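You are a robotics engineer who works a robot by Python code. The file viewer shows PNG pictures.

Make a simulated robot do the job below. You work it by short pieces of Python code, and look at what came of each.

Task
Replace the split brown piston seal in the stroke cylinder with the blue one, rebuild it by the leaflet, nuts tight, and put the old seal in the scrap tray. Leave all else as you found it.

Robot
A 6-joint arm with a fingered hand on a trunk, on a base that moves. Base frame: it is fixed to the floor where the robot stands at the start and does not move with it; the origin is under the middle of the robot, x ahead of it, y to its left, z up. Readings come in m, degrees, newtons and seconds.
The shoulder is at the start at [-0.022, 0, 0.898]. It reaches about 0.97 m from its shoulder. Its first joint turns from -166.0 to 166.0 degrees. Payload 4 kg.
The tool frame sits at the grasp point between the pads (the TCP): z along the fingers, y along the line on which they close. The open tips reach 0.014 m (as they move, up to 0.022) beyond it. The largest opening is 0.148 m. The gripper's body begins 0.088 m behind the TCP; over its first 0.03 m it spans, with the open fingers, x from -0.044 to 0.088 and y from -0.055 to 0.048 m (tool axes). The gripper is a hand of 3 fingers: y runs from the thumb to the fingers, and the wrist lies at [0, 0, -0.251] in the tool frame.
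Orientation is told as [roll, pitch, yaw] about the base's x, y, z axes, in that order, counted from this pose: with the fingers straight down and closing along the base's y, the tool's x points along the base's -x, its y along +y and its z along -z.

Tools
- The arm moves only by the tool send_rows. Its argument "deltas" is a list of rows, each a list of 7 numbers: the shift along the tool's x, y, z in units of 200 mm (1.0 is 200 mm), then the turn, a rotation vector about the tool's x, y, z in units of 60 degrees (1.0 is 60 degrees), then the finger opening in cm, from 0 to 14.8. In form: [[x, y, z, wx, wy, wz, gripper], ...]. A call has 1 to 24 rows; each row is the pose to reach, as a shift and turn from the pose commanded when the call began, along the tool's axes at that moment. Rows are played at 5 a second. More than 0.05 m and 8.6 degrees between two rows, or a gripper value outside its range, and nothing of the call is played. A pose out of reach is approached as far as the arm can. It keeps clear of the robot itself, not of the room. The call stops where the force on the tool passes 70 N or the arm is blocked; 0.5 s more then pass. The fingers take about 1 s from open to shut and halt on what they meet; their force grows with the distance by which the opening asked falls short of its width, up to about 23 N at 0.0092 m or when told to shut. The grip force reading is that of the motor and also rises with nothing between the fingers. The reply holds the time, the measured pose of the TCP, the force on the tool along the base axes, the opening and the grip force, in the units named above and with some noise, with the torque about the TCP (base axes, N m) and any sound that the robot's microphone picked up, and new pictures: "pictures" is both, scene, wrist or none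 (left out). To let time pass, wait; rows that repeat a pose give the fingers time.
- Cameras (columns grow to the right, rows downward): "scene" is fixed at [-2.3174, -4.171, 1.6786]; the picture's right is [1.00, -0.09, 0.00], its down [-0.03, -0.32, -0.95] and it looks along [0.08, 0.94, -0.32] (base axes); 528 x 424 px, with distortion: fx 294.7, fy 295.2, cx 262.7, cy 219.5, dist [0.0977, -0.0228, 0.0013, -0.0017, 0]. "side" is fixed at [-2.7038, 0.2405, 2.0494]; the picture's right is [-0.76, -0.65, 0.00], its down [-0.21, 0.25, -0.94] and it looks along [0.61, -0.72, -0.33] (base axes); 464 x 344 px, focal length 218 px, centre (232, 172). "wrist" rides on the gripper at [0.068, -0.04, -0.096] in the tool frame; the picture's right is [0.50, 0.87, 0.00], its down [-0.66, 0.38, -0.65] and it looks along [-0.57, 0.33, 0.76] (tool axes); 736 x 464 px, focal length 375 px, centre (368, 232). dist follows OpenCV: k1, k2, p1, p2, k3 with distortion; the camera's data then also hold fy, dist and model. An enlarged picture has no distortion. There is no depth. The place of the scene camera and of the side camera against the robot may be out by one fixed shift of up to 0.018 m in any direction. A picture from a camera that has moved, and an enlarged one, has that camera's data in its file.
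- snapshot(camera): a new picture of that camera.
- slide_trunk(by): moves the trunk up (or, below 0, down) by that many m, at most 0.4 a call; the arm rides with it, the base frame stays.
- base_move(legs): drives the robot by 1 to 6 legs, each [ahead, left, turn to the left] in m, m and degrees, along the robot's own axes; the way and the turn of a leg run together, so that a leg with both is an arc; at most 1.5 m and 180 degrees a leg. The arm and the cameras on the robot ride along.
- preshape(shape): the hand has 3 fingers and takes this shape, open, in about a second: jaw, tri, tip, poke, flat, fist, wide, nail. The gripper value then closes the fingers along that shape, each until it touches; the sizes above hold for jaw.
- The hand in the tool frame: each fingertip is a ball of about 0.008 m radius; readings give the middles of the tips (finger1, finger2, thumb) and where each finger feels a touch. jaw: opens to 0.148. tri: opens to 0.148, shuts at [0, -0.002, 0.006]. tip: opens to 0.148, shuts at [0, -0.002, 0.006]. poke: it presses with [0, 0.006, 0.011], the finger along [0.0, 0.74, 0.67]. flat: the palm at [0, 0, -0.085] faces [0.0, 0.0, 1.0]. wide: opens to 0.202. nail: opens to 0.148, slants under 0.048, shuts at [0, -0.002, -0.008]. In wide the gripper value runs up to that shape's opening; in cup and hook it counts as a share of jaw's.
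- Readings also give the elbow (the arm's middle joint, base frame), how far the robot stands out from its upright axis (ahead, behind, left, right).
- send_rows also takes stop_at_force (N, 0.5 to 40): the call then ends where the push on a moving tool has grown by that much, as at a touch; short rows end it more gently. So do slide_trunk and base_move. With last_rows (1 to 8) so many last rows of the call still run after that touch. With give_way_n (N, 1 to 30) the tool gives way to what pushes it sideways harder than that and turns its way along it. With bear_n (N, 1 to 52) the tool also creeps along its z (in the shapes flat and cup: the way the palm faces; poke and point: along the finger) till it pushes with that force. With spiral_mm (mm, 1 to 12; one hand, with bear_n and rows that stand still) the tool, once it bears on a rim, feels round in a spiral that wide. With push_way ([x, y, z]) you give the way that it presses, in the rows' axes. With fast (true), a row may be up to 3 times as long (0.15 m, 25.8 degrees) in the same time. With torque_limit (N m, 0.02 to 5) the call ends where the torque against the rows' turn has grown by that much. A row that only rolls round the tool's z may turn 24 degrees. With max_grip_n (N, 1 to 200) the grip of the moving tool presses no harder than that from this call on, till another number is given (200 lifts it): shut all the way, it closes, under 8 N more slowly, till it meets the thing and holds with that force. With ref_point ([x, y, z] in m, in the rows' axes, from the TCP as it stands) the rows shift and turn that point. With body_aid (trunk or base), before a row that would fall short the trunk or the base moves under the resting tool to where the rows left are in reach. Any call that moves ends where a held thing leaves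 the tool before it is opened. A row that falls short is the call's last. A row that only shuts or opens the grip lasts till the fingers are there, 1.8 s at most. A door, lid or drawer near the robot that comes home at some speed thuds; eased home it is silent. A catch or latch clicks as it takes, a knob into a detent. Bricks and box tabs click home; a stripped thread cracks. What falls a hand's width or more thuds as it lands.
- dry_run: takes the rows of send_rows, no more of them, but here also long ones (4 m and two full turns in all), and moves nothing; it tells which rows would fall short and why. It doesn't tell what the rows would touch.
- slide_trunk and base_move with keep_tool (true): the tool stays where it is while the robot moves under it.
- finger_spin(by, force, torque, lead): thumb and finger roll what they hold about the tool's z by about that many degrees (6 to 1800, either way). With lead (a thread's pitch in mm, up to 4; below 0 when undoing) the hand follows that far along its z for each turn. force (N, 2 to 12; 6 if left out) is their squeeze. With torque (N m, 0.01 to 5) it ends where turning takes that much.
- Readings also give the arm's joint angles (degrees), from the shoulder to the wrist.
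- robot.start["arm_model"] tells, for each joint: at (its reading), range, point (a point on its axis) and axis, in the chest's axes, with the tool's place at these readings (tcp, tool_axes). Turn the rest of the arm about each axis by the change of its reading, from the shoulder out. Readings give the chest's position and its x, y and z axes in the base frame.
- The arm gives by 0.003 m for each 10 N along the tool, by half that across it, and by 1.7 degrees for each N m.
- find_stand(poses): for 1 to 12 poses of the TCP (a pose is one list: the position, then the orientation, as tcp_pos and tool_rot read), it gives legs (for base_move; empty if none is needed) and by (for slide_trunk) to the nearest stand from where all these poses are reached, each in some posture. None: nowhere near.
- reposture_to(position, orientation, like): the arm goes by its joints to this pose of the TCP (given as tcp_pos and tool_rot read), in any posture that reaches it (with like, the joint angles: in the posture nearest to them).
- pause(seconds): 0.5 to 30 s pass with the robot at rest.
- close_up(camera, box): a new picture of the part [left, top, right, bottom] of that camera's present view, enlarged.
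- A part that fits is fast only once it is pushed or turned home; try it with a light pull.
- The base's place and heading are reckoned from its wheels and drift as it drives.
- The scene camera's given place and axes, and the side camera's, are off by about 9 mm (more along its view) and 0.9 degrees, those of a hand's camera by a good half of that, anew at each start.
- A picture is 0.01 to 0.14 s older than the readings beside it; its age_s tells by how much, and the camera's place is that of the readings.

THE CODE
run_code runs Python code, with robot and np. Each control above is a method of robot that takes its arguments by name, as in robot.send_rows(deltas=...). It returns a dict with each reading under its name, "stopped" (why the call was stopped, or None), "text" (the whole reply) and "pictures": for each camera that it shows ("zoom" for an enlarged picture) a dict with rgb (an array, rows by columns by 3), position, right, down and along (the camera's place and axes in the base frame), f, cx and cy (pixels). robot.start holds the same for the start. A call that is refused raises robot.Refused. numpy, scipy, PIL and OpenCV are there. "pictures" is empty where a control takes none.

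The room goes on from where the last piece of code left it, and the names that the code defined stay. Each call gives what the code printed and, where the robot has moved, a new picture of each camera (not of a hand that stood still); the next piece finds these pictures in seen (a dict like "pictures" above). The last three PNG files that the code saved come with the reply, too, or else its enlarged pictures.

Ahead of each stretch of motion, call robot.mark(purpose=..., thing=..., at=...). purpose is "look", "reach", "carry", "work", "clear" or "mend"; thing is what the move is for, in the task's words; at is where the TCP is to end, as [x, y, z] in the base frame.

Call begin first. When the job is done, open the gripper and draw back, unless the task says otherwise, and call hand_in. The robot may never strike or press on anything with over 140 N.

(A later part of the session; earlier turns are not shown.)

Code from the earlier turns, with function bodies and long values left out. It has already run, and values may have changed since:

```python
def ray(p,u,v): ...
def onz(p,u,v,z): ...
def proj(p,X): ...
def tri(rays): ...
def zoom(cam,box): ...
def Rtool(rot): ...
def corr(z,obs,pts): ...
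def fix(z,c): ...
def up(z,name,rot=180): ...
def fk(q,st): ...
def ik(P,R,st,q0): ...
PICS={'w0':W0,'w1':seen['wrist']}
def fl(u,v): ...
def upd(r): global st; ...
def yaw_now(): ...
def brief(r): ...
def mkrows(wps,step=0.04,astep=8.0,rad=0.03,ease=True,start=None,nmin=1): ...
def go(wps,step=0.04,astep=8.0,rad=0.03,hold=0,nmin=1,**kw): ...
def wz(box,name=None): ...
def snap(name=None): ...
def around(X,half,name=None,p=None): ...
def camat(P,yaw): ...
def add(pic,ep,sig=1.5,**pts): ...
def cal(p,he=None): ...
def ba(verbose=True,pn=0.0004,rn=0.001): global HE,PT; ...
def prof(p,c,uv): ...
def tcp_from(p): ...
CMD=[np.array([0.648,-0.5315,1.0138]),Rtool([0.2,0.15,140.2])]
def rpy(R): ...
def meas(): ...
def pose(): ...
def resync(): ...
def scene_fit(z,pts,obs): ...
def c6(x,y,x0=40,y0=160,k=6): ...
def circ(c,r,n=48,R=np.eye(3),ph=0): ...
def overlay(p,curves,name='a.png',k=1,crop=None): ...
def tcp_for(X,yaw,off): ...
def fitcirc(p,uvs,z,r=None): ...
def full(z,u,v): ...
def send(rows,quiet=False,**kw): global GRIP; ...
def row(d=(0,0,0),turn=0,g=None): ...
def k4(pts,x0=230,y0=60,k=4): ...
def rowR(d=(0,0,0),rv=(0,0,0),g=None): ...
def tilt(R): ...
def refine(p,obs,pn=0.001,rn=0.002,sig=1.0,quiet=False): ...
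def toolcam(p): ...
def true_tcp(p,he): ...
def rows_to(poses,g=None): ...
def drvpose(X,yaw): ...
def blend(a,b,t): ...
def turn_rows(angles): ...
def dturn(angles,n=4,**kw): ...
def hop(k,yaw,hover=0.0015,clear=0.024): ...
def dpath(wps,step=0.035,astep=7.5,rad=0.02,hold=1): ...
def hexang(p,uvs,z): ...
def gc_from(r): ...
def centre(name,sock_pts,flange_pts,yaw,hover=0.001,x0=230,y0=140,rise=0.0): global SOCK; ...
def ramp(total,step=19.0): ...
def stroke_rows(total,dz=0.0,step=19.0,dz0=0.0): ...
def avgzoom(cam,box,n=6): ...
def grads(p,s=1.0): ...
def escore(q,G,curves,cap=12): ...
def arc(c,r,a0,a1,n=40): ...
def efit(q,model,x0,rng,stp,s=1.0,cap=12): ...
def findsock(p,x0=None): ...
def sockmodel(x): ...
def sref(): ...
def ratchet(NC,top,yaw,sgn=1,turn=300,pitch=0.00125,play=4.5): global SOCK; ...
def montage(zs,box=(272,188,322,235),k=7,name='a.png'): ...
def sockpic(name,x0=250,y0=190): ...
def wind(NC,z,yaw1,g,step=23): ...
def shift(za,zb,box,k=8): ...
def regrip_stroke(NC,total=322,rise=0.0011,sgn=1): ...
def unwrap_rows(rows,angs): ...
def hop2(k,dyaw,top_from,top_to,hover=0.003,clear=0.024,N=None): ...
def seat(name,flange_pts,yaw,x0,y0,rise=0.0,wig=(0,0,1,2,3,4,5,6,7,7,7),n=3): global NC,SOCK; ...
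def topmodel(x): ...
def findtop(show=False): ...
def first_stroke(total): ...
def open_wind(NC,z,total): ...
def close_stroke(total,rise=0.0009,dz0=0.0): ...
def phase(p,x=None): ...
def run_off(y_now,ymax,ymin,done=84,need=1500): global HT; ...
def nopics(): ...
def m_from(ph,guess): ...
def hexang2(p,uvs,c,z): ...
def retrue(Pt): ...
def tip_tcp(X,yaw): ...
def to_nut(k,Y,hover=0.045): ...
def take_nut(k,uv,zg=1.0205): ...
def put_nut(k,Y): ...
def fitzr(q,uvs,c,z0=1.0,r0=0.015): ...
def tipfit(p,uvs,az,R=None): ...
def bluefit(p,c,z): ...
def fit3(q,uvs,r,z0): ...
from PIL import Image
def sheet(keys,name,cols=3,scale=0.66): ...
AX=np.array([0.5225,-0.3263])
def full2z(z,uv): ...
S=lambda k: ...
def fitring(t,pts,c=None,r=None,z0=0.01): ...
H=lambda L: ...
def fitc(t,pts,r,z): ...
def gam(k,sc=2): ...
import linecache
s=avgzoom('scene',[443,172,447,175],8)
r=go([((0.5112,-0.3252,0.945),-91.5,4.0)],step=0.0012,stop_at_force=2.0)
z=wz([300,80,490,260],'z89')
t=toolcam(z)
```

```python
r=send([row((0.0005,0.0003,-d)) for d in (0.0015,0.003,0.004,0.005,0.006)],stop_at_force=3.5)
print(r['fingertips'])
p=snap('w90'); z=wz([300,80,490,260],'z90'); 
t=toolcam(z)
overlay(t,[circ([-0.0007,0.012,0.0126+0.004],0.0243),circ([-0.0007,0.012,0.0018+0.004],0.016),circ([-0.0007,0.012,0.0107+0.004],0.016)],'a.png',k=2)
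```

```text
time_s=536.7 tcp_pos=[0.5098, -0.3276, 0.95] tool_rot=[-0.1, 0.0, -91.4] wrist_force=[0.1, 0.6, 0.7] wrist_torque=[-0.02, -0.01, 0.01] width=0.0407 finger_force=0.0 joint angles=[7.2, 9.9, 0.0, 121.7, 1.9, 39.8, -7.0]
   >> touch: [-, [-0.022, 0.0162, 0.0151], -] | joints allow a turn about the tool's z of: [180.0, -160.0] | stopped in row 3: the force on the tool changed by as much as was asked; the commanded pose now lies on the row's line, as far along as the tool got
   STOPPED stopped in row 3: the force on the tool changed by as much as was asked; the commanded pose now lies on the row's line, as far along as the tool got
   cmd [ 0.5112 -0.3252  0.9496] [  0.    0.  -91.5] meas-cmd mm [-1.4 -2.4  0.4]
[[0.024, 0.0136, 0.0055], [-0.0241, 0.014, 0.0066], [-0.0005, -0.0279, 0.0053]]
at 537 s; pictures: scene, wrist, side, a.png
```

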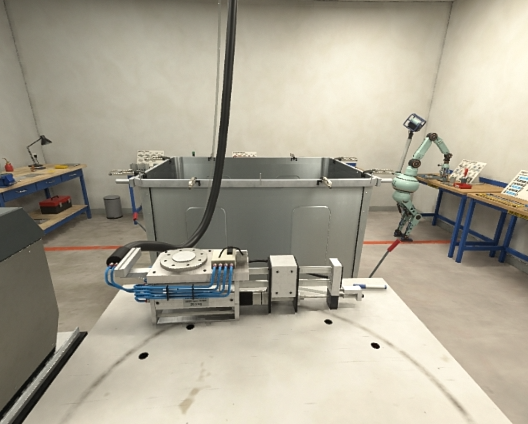

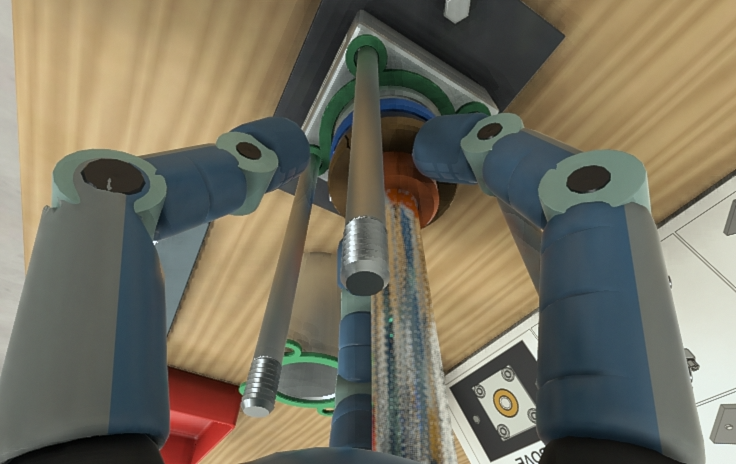

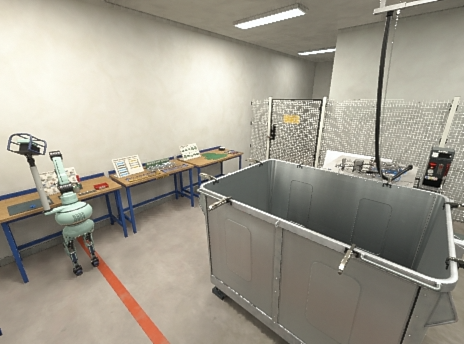

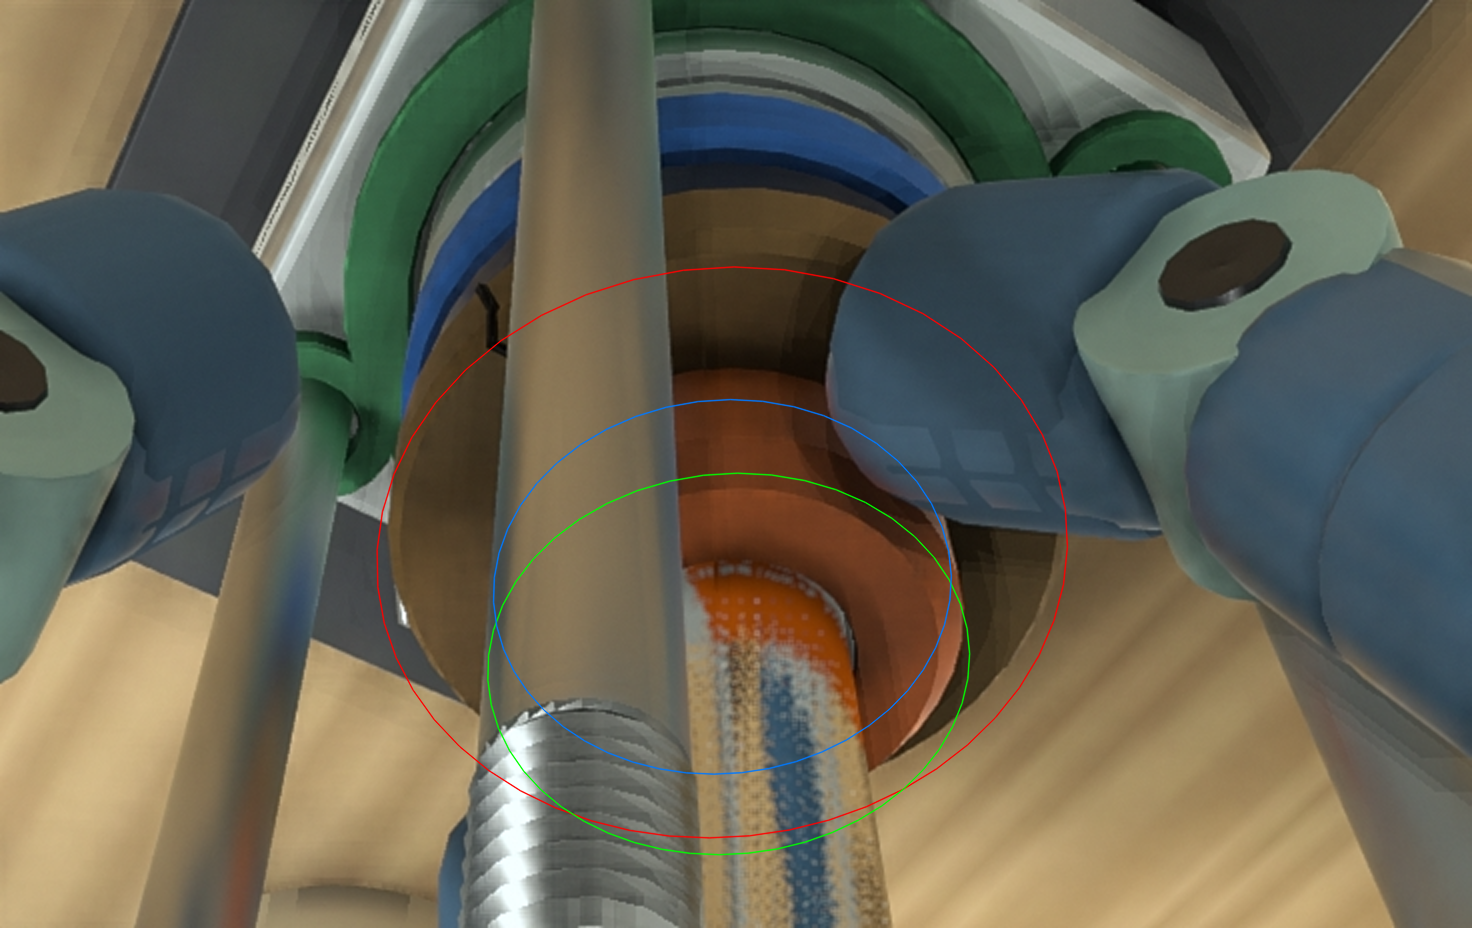

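```python
gs=[3.7,3.4,3.1,2.8]
rows=[row((0.0008*(i+1),0.0012*min(1,(i+1)/2),0.0003),g=g) for i,g in enumerate(gs)]
rows+=[rows[-1]]*4
r=send(rows,max_grip_n=16)
print(r['fingertips'])
p=snap('w91'); z=wz([300,80,490,260],'z91'); Image.fromarray(gam('z91')).save('a.png')
```

```text
time_s=539.3 tcp_pos=[0.5136, -0.3266, 0.9507] tool_rot=[-0.1, 0.0, -91.4] wrist_force=[2.2, -0.1, 0.2] wrist_torque=[0.0, -0.05, -0.01] width=0.0331 finger_force=12.2 joint angles=[7.0, 10.2, 0.0, 121.1, 1.8, 40.1, -6.7]
   >> mean force: [1.58, -0.23, 0.38] | touch: [[0.0148, 0.0068, 0.003], [-0.0156, 0.0062, 0.0041], [-0.0004, -0.0074, 0.0034]] | joints allow a turn about the tool's z of: [180.0, -160.0]
   cmd [ 0.5144 -0.324   0.9499] [  0.    0.  -91.5] meas-cmd mm [-0.8 -2.6  0.8]
[[0.0203, 0.0072, 0.0046], [-0.0199, 0.0067, 0.0045], [-0.0001, -0.0136, 0.0012]]
at 539 s; pictures: scene, wrist, side, a.png
```

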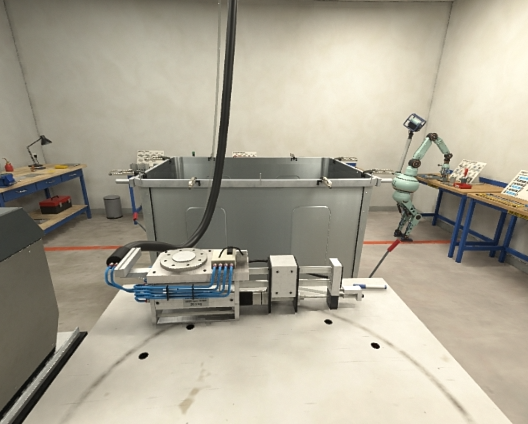

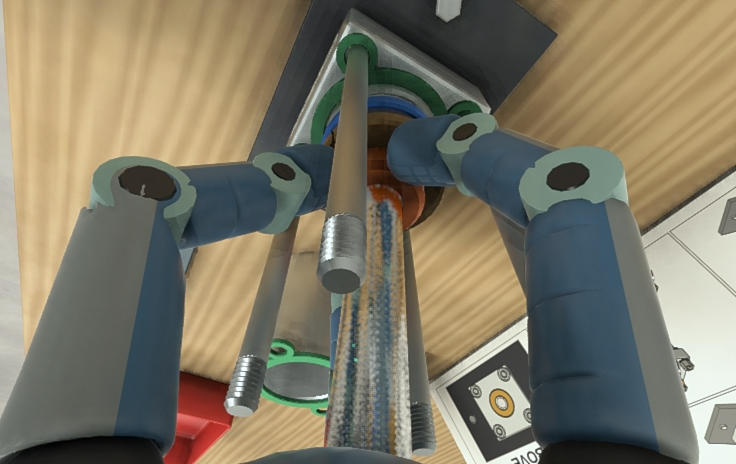

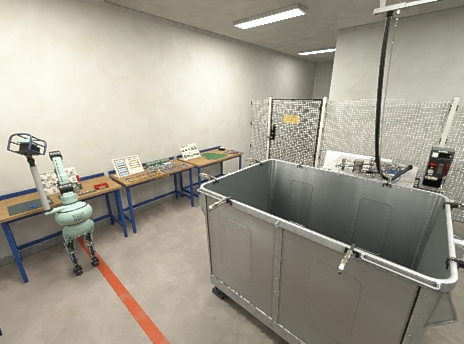

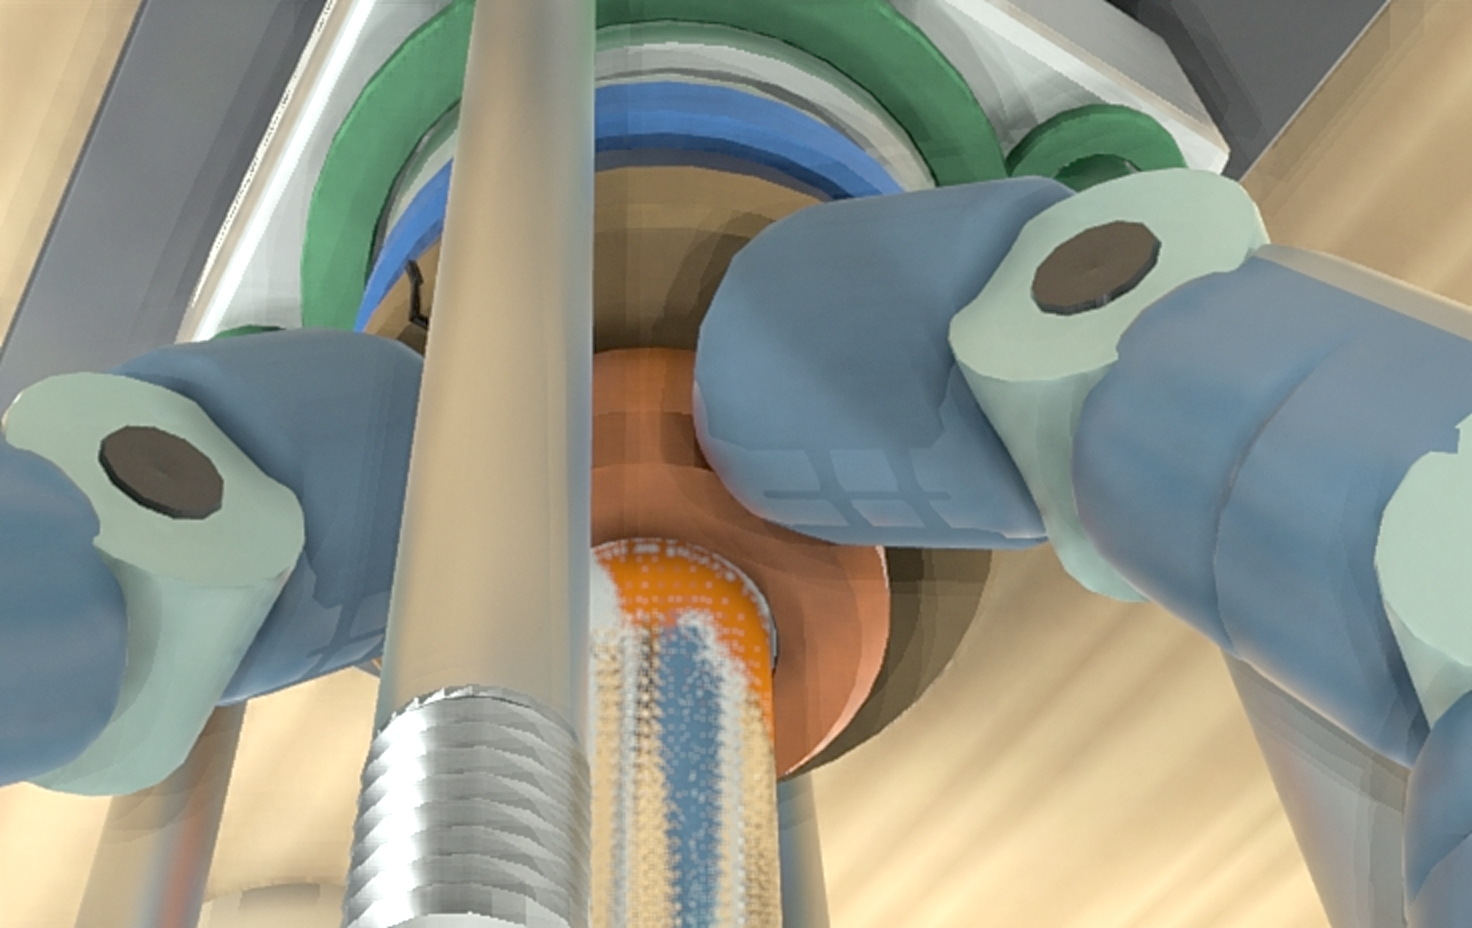

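```python
r=send([row((0.0016,0,0))]*6)
PICS['w92']=snap()
robot.mark(purpose='work',thing='pull the orange bumper off the rod',at=[0.516,-0.324,0.957])
r=send([row((0,0,0.007))]*5)
print(r['fingertips'])
p=snap('w93'); z=wz([300,80,490,260],'z93'); Image.fromarray(gam('z93')).save('a.png'); Image.fromarray(PICS['w92']['rgb']).save('c.png')
s=avgzoom('scene',[443,172,447,175],8); PICS['s93']=s; Image.fromarray(s['rgb']).resize((1056,792),Image.BICUBIC).save('b.png')
```

```text
time_s=540.9 tcp_pos=[0.5155, -0.326, 0.9495] tool_rot=[-0.1, 0.0, -91.4] wrist_force=[0.8, -1.6, -0.1] wrist_torque=[0.01, 0.0, 0.04] width=0.0332 finger_force=12.2 joint angles=[6.8, 10.4, 0.0, 120.8, 1.8, 40.2, -6.5]
   >> mean force: [1.02, -0.97, 0.03] | touch: [[0.0146, 0.0069, 0.0045], [-0.0152, 0.0069, 0.0047], [-0.0001, -0.0077, 0.0047]] | joints allow a turn about the tool's z of: [180.0, -160.0]
   cmd [ 0.516  -0.324   0.9499] [  0.    0.  -91.5] meas-cmd mm [-0.5 -2.  -0.4]
time_s=542.3 tcp_pos=[0.5145, -0.3247, 0.957] tool_rot=[-0.2, 0.1, -91.5] wrist_force=[0.4, -0.5, -3.4] wrist_torque=[-0.01, 0.02, -0.01] width=0.0327 finger_force=12.3 joint angles=[6.8, 9.7, 0.0, 120.4, 1.7, 41.3, -6.5]
   >> mean force: [-0.03, 0.06, -3.48] | touch: [[0.0148, 0.0072, 0.0064], [-0.0132, 0.0074, 0.0047], [-0.0001, -0.0074, 0.005]] | joints allow a turn about the tool's z of: [180.0, -160.0]
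   cmd [ 0.516  -0.324   0.9569] [  0.    0.  -91.5] meas-cmd mm [-1.5 -0.7  0.1]
[[0.0198, 0.006, 0.0044], [-0.0199, 0.0067, 0.0045], [-0.0001, -0.0145, 0.0012]]
at 542 s; pictures: scene, wrist, side, a.png, c.png, b.png
```

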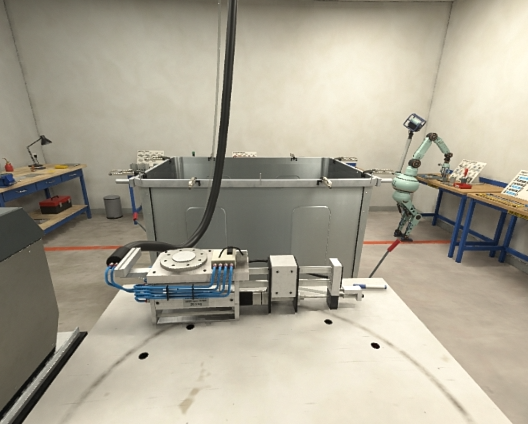

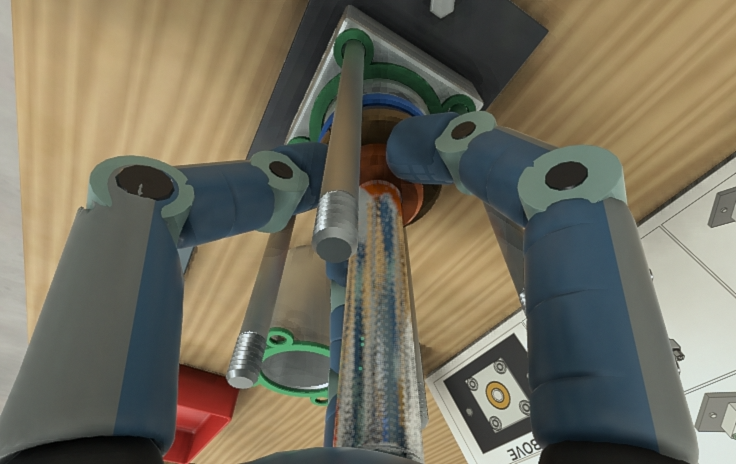

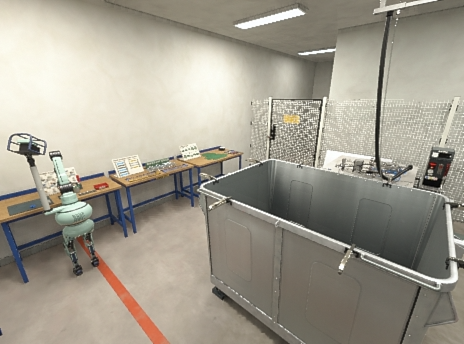

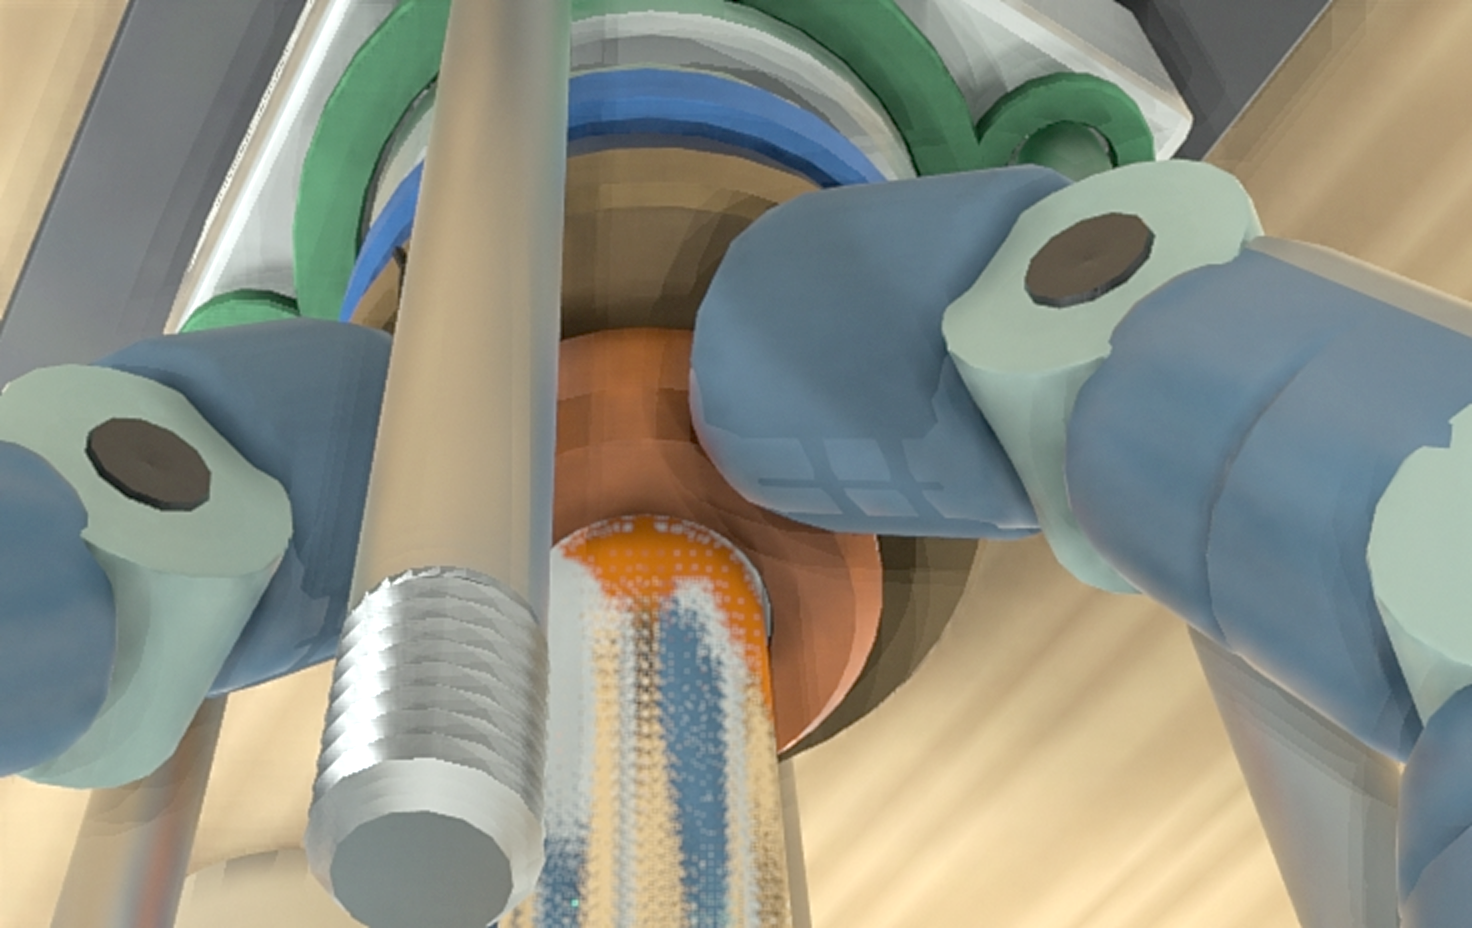

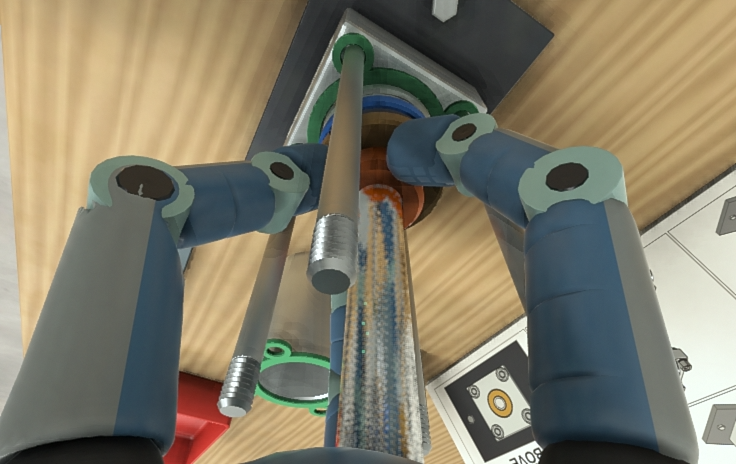

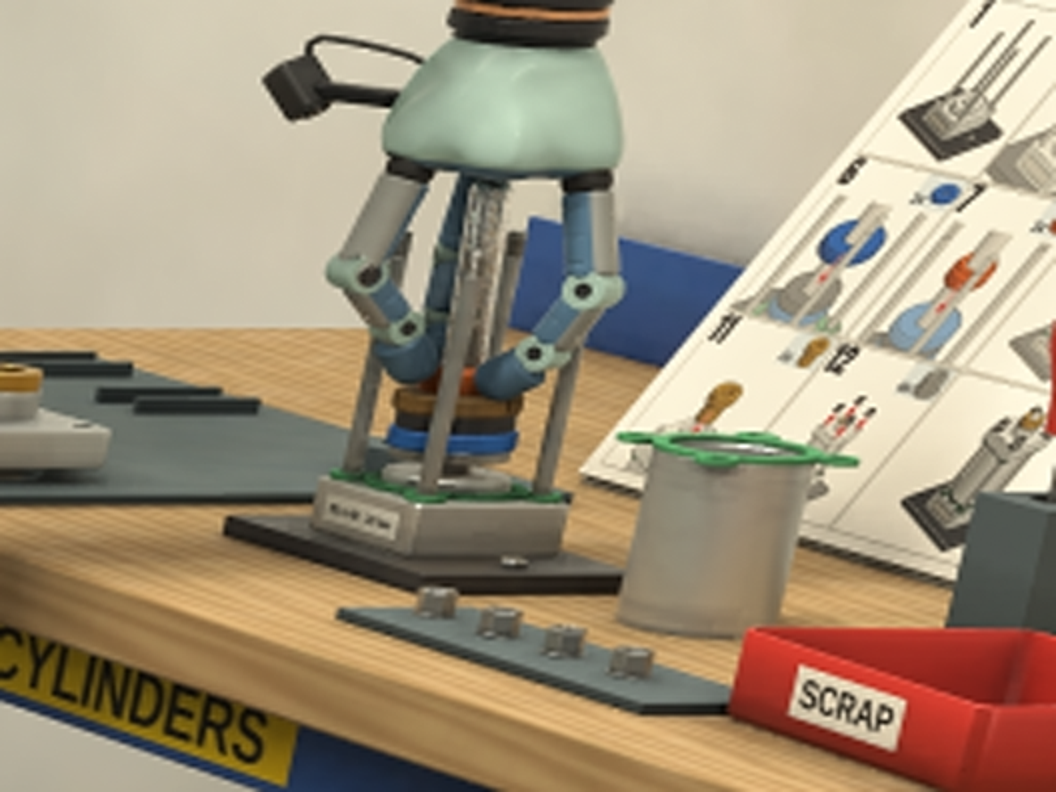

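```python
robot.mark(purpose='work',thing='push the piston rod home in the base',at=[0.516,-0.324,0.947])
r=send([row((0,0,d)) for d in (0.004,0.009,0.014,0.016,0.016,0.016)],max_grip_n=14)
p=snap('w94')
s=avgzoom('scene',[443,172,447,175],8); PICS['s94']=s; Image.fromarray(s['rgb']).resize((1056,792),Image.BICUBIC).save('b.png')
Image.fromarray(p['rgb']).save('a.png')
```

```text
time_s=543.5 tcp_pos=[0.5162, -0.3254, 0.9709] tool_rot=[0.0, 0.1, -91.4] wrist_force=[1.4, -0.4, 3.9] wrist_torque=[0.0, -0.02, -0.04] width=0.0269 finger_force=10.6 joint angles=[6.9, 8.2, 0.0, 119.6, 1.7, 43.5, -6.5]
   >> touch: [[0.0077, 0.0041, 0.0018], [-0.0076, 0.004, 0.0025], [0.0, -0.006, 0.0013]] | joints allow a turn about the tool's z of: [180.0, -160.0] | stopped in row 4: the held thing left the tool; the commanded pose is now the measured one
   STOPPED stopped in row 4: the held thing left the tool; the commanded pose is now the measured one
   cmd [ 0.516  -0.324   0.9709] [  0.    0.  -91.5] meas-cmd mm [ 0.2 -1.4 -0. ]
at 544 s; pictures: scene, wrist, side, b.png, a.png
```

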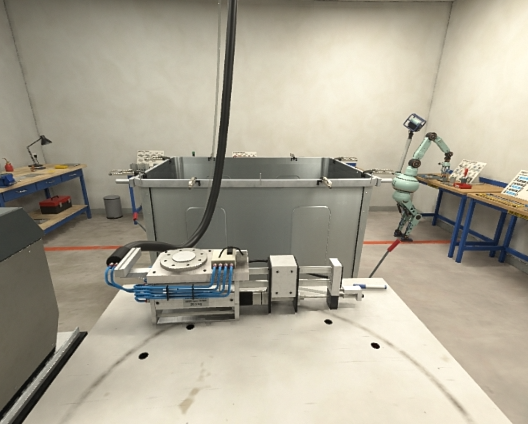

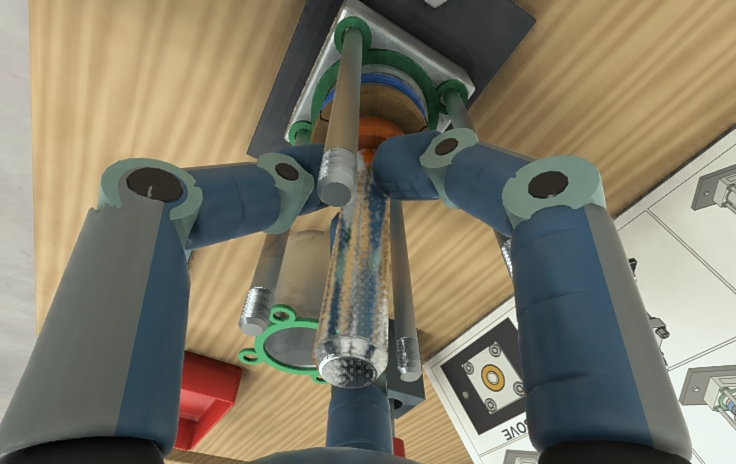

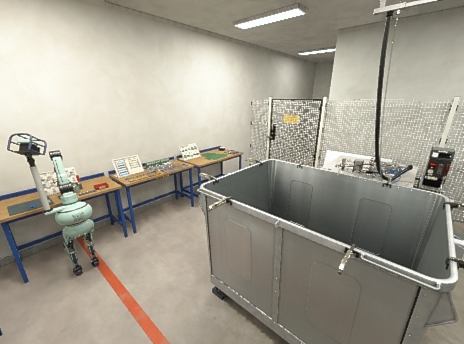

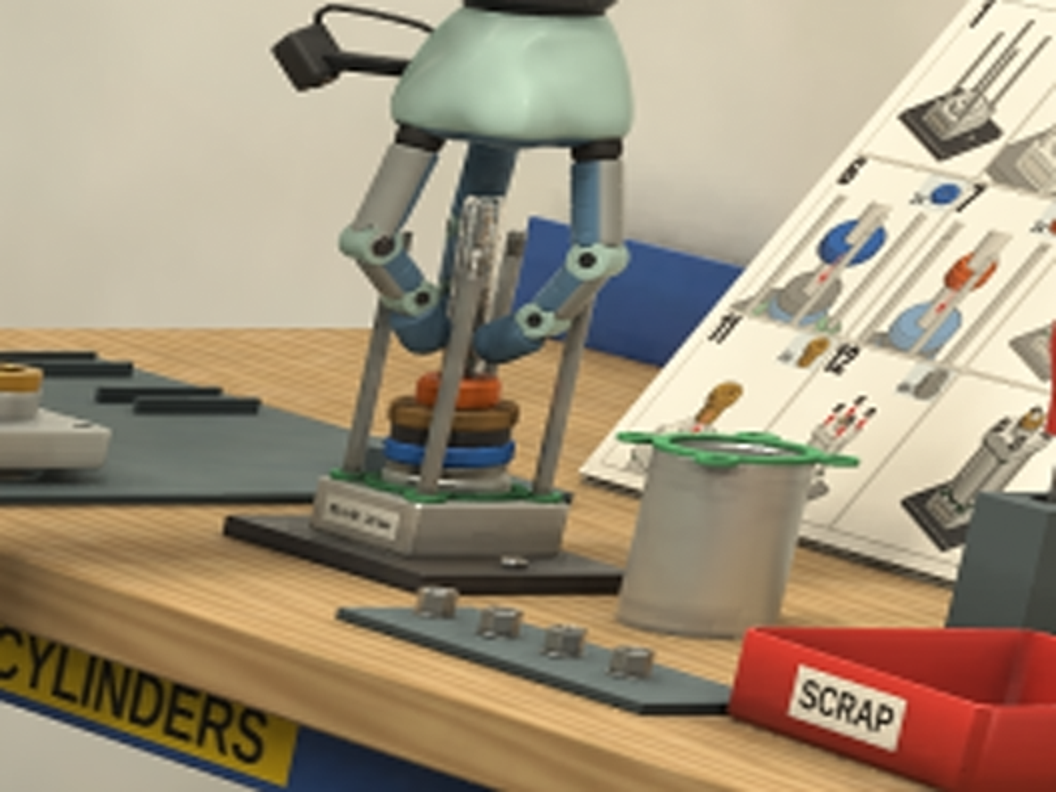

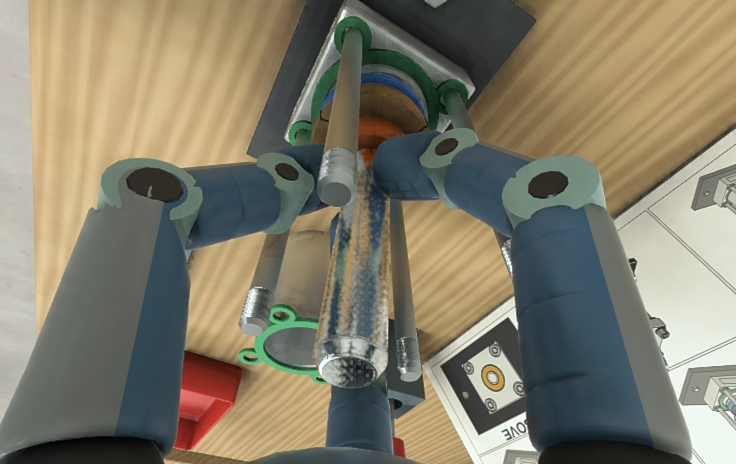

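```python
robot.mark(purpose='mend',thing='piston rod',at=[0.5233,-0.3248,1.0215])
r=send([row((0,0,0),g=3.6)],quiet=True,max_grip_n=200)
r=go([((0.513,-0.3248,0.975),-91.5,3.8),((0.513,-0.3248,1.02),-91.5,3.8),((0.519,-0.3248,1.023),-91.5,3.0),((0.5235,-0.3248,1.0215),-91.5,2.6)],step=0.012,rad=0.004,hold=1)
PICS['w95']=snap()
r=send([row(g=0),row(g=0),row(g=0)])
robot.mark(purpose='work',thing='try the piston rod with a light pull',at=[0.5235,-0.3248,1.028])
r=send([row((0,0,0.001*i)) for i in range(1,8)]+[row((0,0,0.007))]*3,stop_at_force=5)
p=snap('w96'); Image.fromarray(p['rgb']).save('a.png')
s=avgzoom('scene',[443,172,447,175],8); PICS['s96']=s; Image.fromarray(s['rgb']).resize((1056,792),Image.BICUBIC).save('b.png')
```

```text
time_s=547.2 tcp_pos=[0.5222, -0.3259, 1.0209] tool_rot=[-0.1, 0.1, -91.4] wrist_force=[-0.1, 0.1, 0.1] wrist_torque=[-0.02, -0.02, 0.01] width=0.0245 finger_force=0.0 joint angles=[7.1, 4.5, 0.0, 115.0, 1.5, 51.9, -6.4]
   >> joints allow a turn about the tool's z of: [180.0, -160.0]
   cmd [ 0.5235 -0.3248  1.0215] [  0.    0.  -91.5] meas-cmd mm [-1.3 -1.1 -0.6]
time_s=549.2 tcp_pos=[0.5225, -0.326, 1.0208] tool_rot=[-0.1, 0.1, -91.4] wrist_force=[-0.5, -0.2, -1.3] wrist_torque=[-0.05, -0.02, -0.01] width=0.0135 finger_force=23.0 joint angles=[7.1, 4.5, 0.0, 115.0, 1.5, 51.9, -6.4]
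   >> mean force: [0.09, 0.05, 0.22] | touch: [[0.0073, 0.0039, 0.0056], [-0.007, 0.0046, 0.0051], [-0.0002, -0.007, 0.0049]] | joints allow a turn about the tool's z of: [180.0, -160.0]
   cmd [ 0.5235 -0.3248  1.0215] [  0.    0.  -91.5] meas-cmd mm [-1.  -1.2 -0.7]
time_s=552.2 tcp_pos=[0.5225, -0.3255, 1.0276] tool_rot=[-0.1, 0.1, -91.4] wrist_force=[0.3, 0.4, -3.6] wrist_torque=[-0.01, 0.0, -0.01] width=0.0135 finger_force=22.9 joint angles=[7.1, 4.0, 0.0, 114.4, 1.5, 53.0, -6.3]
   >> mean force: [0.21, 0.05, -3.32] | touch: [[0.007, 0.0041, 0.0048], [-0.0075, 0.0054, 0.0049], [0.0005, -0.0073, 0.0054]] | joints allow a turn about the tool's z of: [180.0, -160.0]
   cmd [ 0.5235 -0.3248  1.0285] [  0.    0.  -91.5] meas-cmd mm [-1.  -0.7 -0.9]
at 552 s; pictures: scene, wrist, side, a.png, b.png
```

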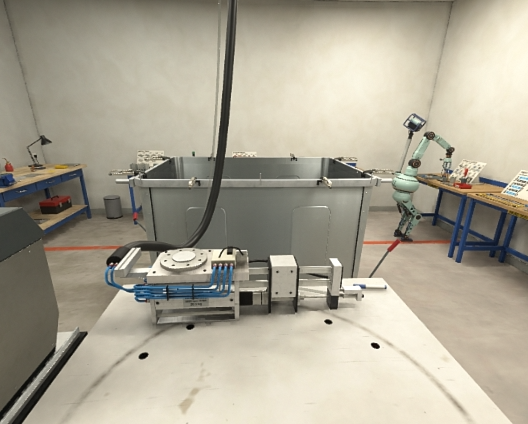

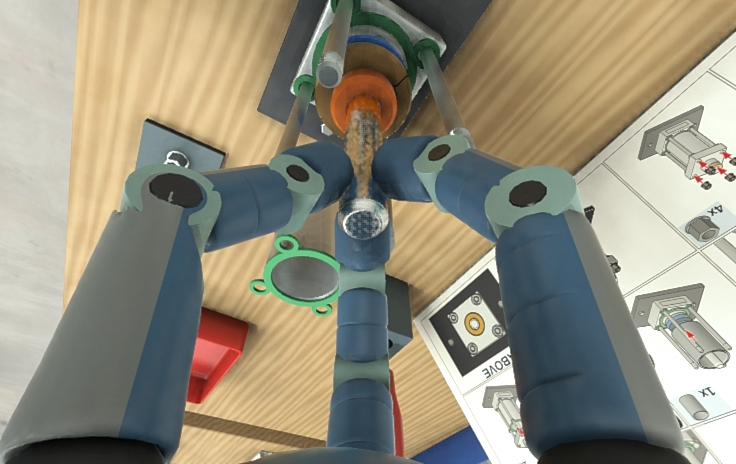

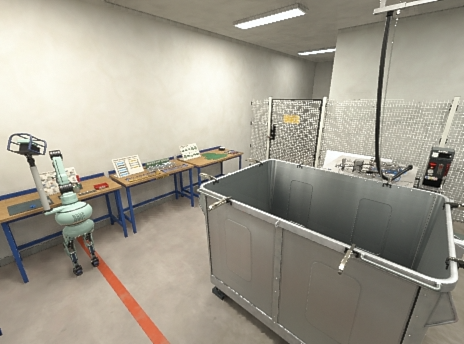

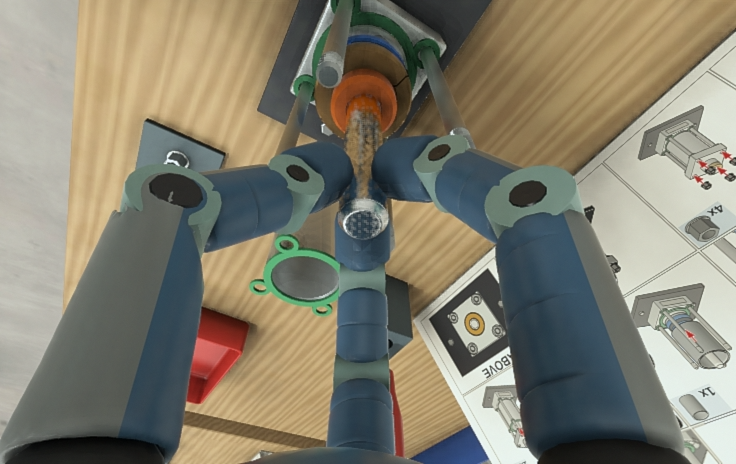

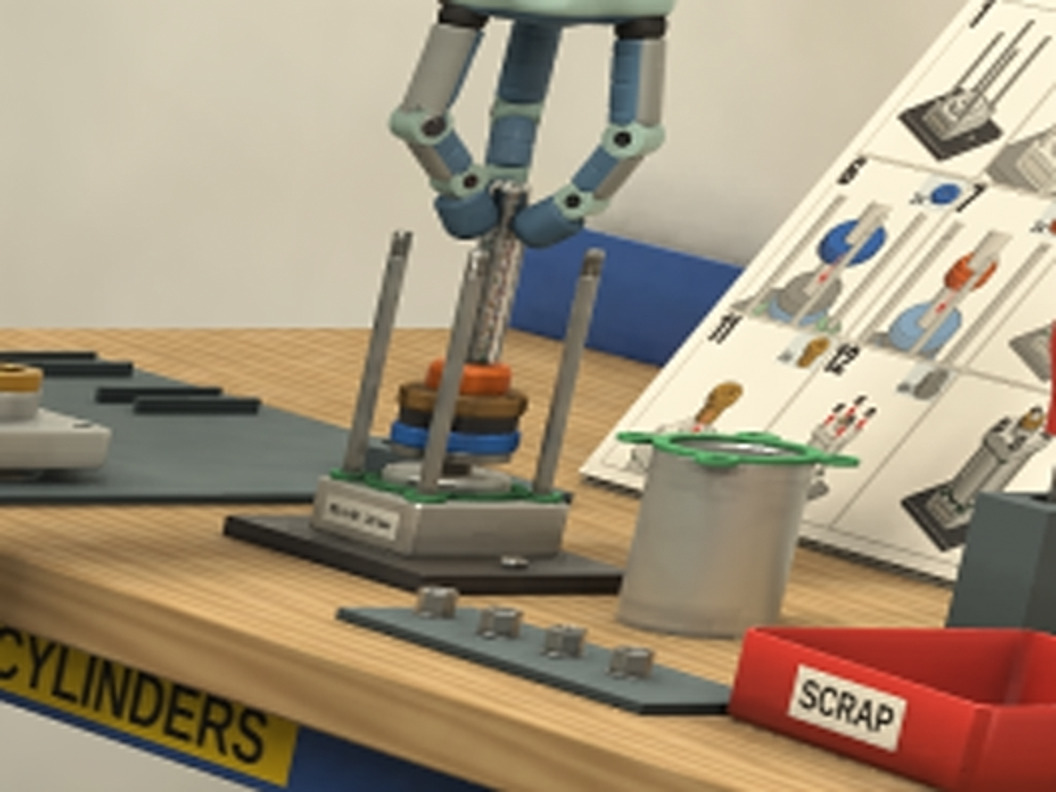

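```python
sc=robot.snapshot(camera='scene')['pictures']['scene']
res=[]
for box in ([444,173,446,174.5],[444.5,172.8,446.1,174.2]):
    try:
        s=avgzoom('scene',box,10); print(s['rgb'].shape,s['f'],s['cx'],s['cy']); res.append(s)
    except Exception as e: print(e)
s=PICS['s76']; im=Image.fromarray(s['rgb']).crop((195,175,325,275)).resize((1040,800),Image.BICUBIC); im.save('a.png')
s=res[0]; Image.fromarray(s['rgb']).crop((150,150,320,280)).resize((1190,910),Image.BICUBIC).save('b.png')
print(PICS['s76']['f'],np.linalg.norm(PICS['s76']['position']-np.r_[AX,0.95]))
```

```text
(425, 528, 3) 4754.1 -2625.9 889.8
(425, 528, 3) 4754.1 -2633.7 892.4
4754.1 4.8350396130745406
at 552 s; pictures: a.png, b.png
```

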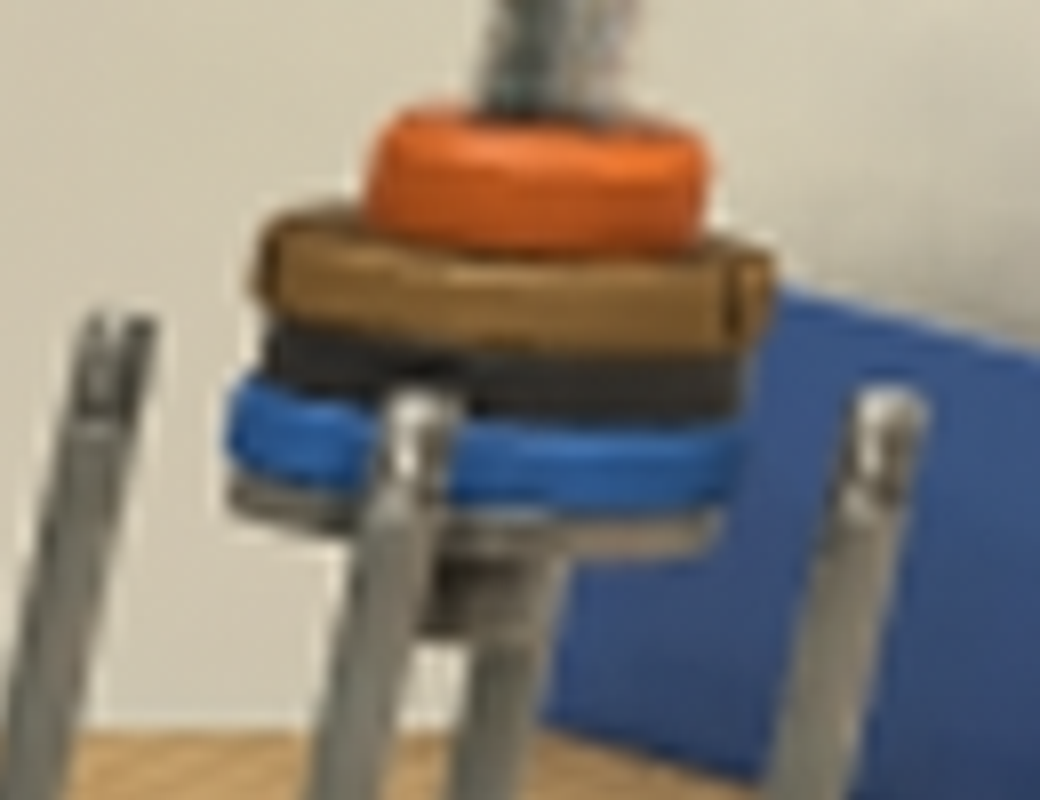

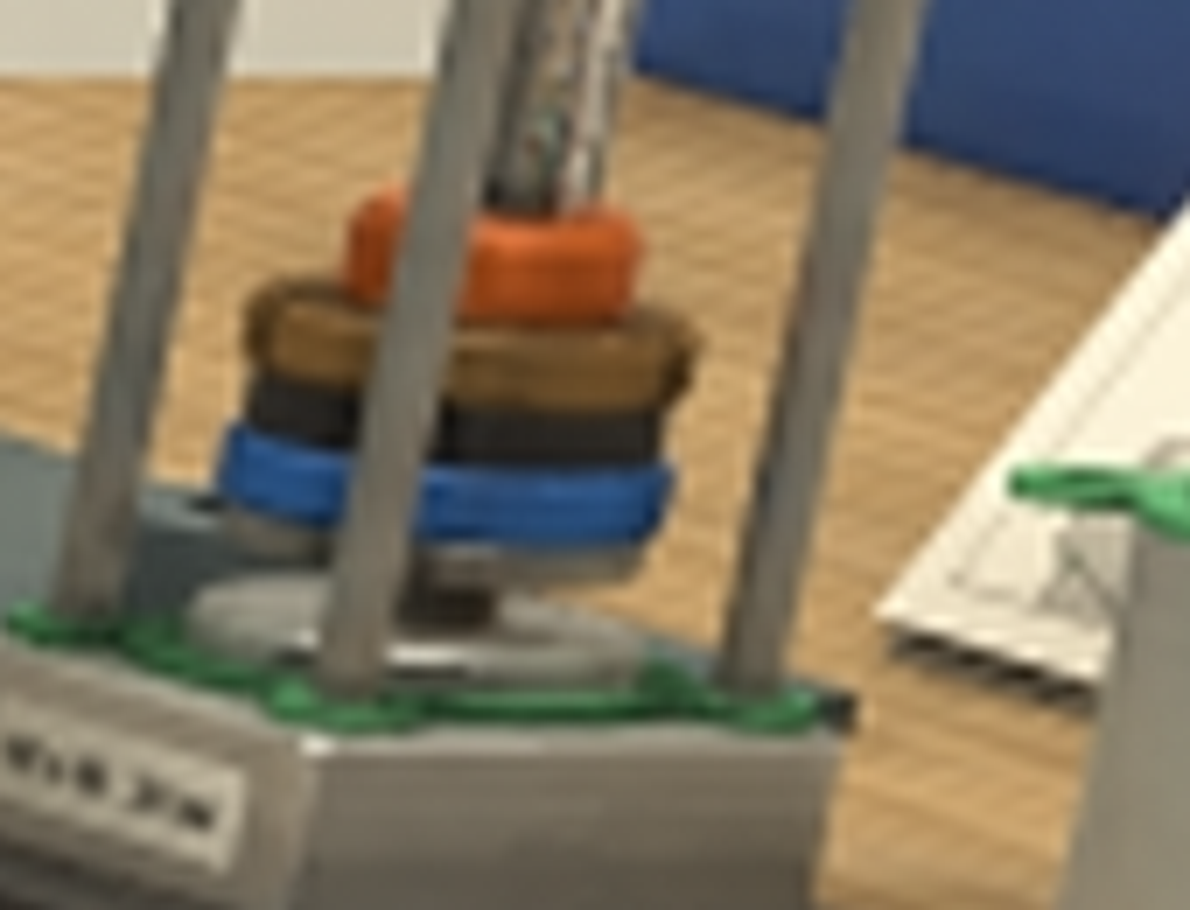

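```python
robot.mark(purpose='work',thing='push the piston rod home in the base',at=[0.5235,-0.3248,1.018])
r=go([((0.5235,-0.3248,1.052),-91.5)],step=0.012,quiet=True)
r=go([((0.5235,-0.3248,1.03),-91.5)],step=0.006,hold=3,stop_at_force=3)
r=go([((0.5235,-0.3248,1.008),-91.5)],step=0.002,stop_at_force=25)
print(r['text'])
z0=CMD[0][2]
r=go([((0.5235,-0.3248,1.0275),-91.5)],step=0.001,hold=3,stop_at_force=9)
p=snap('w97')
s=avgzoom('scene',[443,172,447,175],8); PICS['s97']=s; Image.fromarray(s['rgb']).resize((1056,792),Image.BICUBIC).save('b.png')
```

```text
time_s=554.8 tcp_pos=[0.5235, -0.326, 1.0297] tool_rot=[-0.1, 0.1, -91.4] wrist_force=[-0.8, 0.1, -3.5] wrist_torque=[0.02, 0.0, 0.02] width=0.0135 finger_force=22.5 joint angles=[7.1, 3.9, 0.0, 114.2, 1.5, 53.3, -6.4]
   >> mean force: [0.01, -0.36, -3.35] | touch: [[0.0068, 0.0038, 0.0054], [-0.0071, 0.0048, 0.0052], [-0.0007, -0.0069, 0.0051]] | joints allow a turn about the tool's z of: [170.0, -160.0]
   cmd [ 0.5235 -0.3248  1.03  ] [  0.    0.  -91.5] meas-cmd mm [ 0.  -1.2 -0.3]
time_s=557.9 tcp_pos=[0.5228, -0.3263, 1.0192] tool_rot=[-0.1, 0.1, -91.4] wrist_force=[-1.2, 0.1, 1.5] wrist_torque=[-0.01, -0.04, 0.0] width=0.0143 finger_force=23.1 joint angles=[7.1, 4.7, 0.0, 114.9, 1.5, 51.7, -6.4]
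   >> touch: [[0.0073, 0.004, 0.0052], [-0.0069, 0.0058, 0.0052], [-0.0005, -0.0069, 0.0049]] | joints allow a turn about the tool's z of: [180.0, -160.0] | stopped in row 13: the force on the tool changed by as much as was asked; the commanded pose now lies on the row's line, as far along as the tool got
   STOPPED stopped in row 13: the force on the tool changed by as much as was asked; the commanded pose now lies on the row's line, as far along as the tool got
   cmd [ 0.5235 -0.3248  1.0192] [  0.    0.  -91.5] meas-cmd mm [-0.7 -1.5  0. ]
time_s: 557.9
tcp_pos: [0.5228, -0.3263, 1.0192]
tool_rot: [-0.1, 0.1, -91.4]
wrist_force: [-1.2, 0.1, 1.5]
wrist_torque: [-0.01, -0.04, 0.0]
width: 0.0143
finger_force: 23.1
shape: tip
fingertips: [[0.0113, 0.0057, 0.0048], [-0.011, 0.0061, 0.0049], [0.0, -0.0124, 0.0041]]
touch: [[0.0073, 0.004, 0.0052], [-0.0069, 0.0058, 0.0052], [-0.0005, -0.0069, 0.0049]]
joint angles: [7.1, 4.7, 0.0, 114.9, 1.5, 51.7, -6.4]
elbow: [0.2327, -0.284, 1.452]
joints allow a turn about the tool's z of: [180.0, -160.0]
trunk travel left (down, up): [-0.251, 0.066]
robot x, y, heading: [0.1382, -0.2801, 0.3]
stands out: [0.435, 0.292, 0.365, 0.26]
chest position: [0.0772, -0.2805, 1.104]
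chest axes: [[0.9882, 0.0029, -0.1531], [-0.0029, 1.0, -0.0001], [0.1531, 0.0005, 0.9882]]
stopped in row 13: the force on the tool changed by as much as was asked; the commanded pose now lies on the row's line, as far along as the tool got
time_s=560.7 tcp_pos=[0.5211, -0.3279, 1.0244] tool_rot=[-0.1, 0.1, -91.4] wrist_force=[0.9, 0.1, -3.0] wrist_torque=[-0.02, 0.03, 0.01] width=0.0143 finger_force=23.3 joint angles=[7.1, 4.1, 0.0, 114.6, 1.5, 52.7, -6.4]
   >> mean force: [0.08, -0.33, -3.29] | touch: [[0.0068, 0.0044, 0.005], [-0.0073, 0.0044, 0.0055], [0.0003, -0.0075, 0.0036]] | joints allow a turn about the tool's z of: [180.0, -160.0]
   cmd [ 0.5235 -0.3248  1.0275] [  0.    0.  -91.5] meas-cmd mm [-2.4 -3.1 -3.1]
at 561 s; pictures: scene, wrist, side, b.png
```

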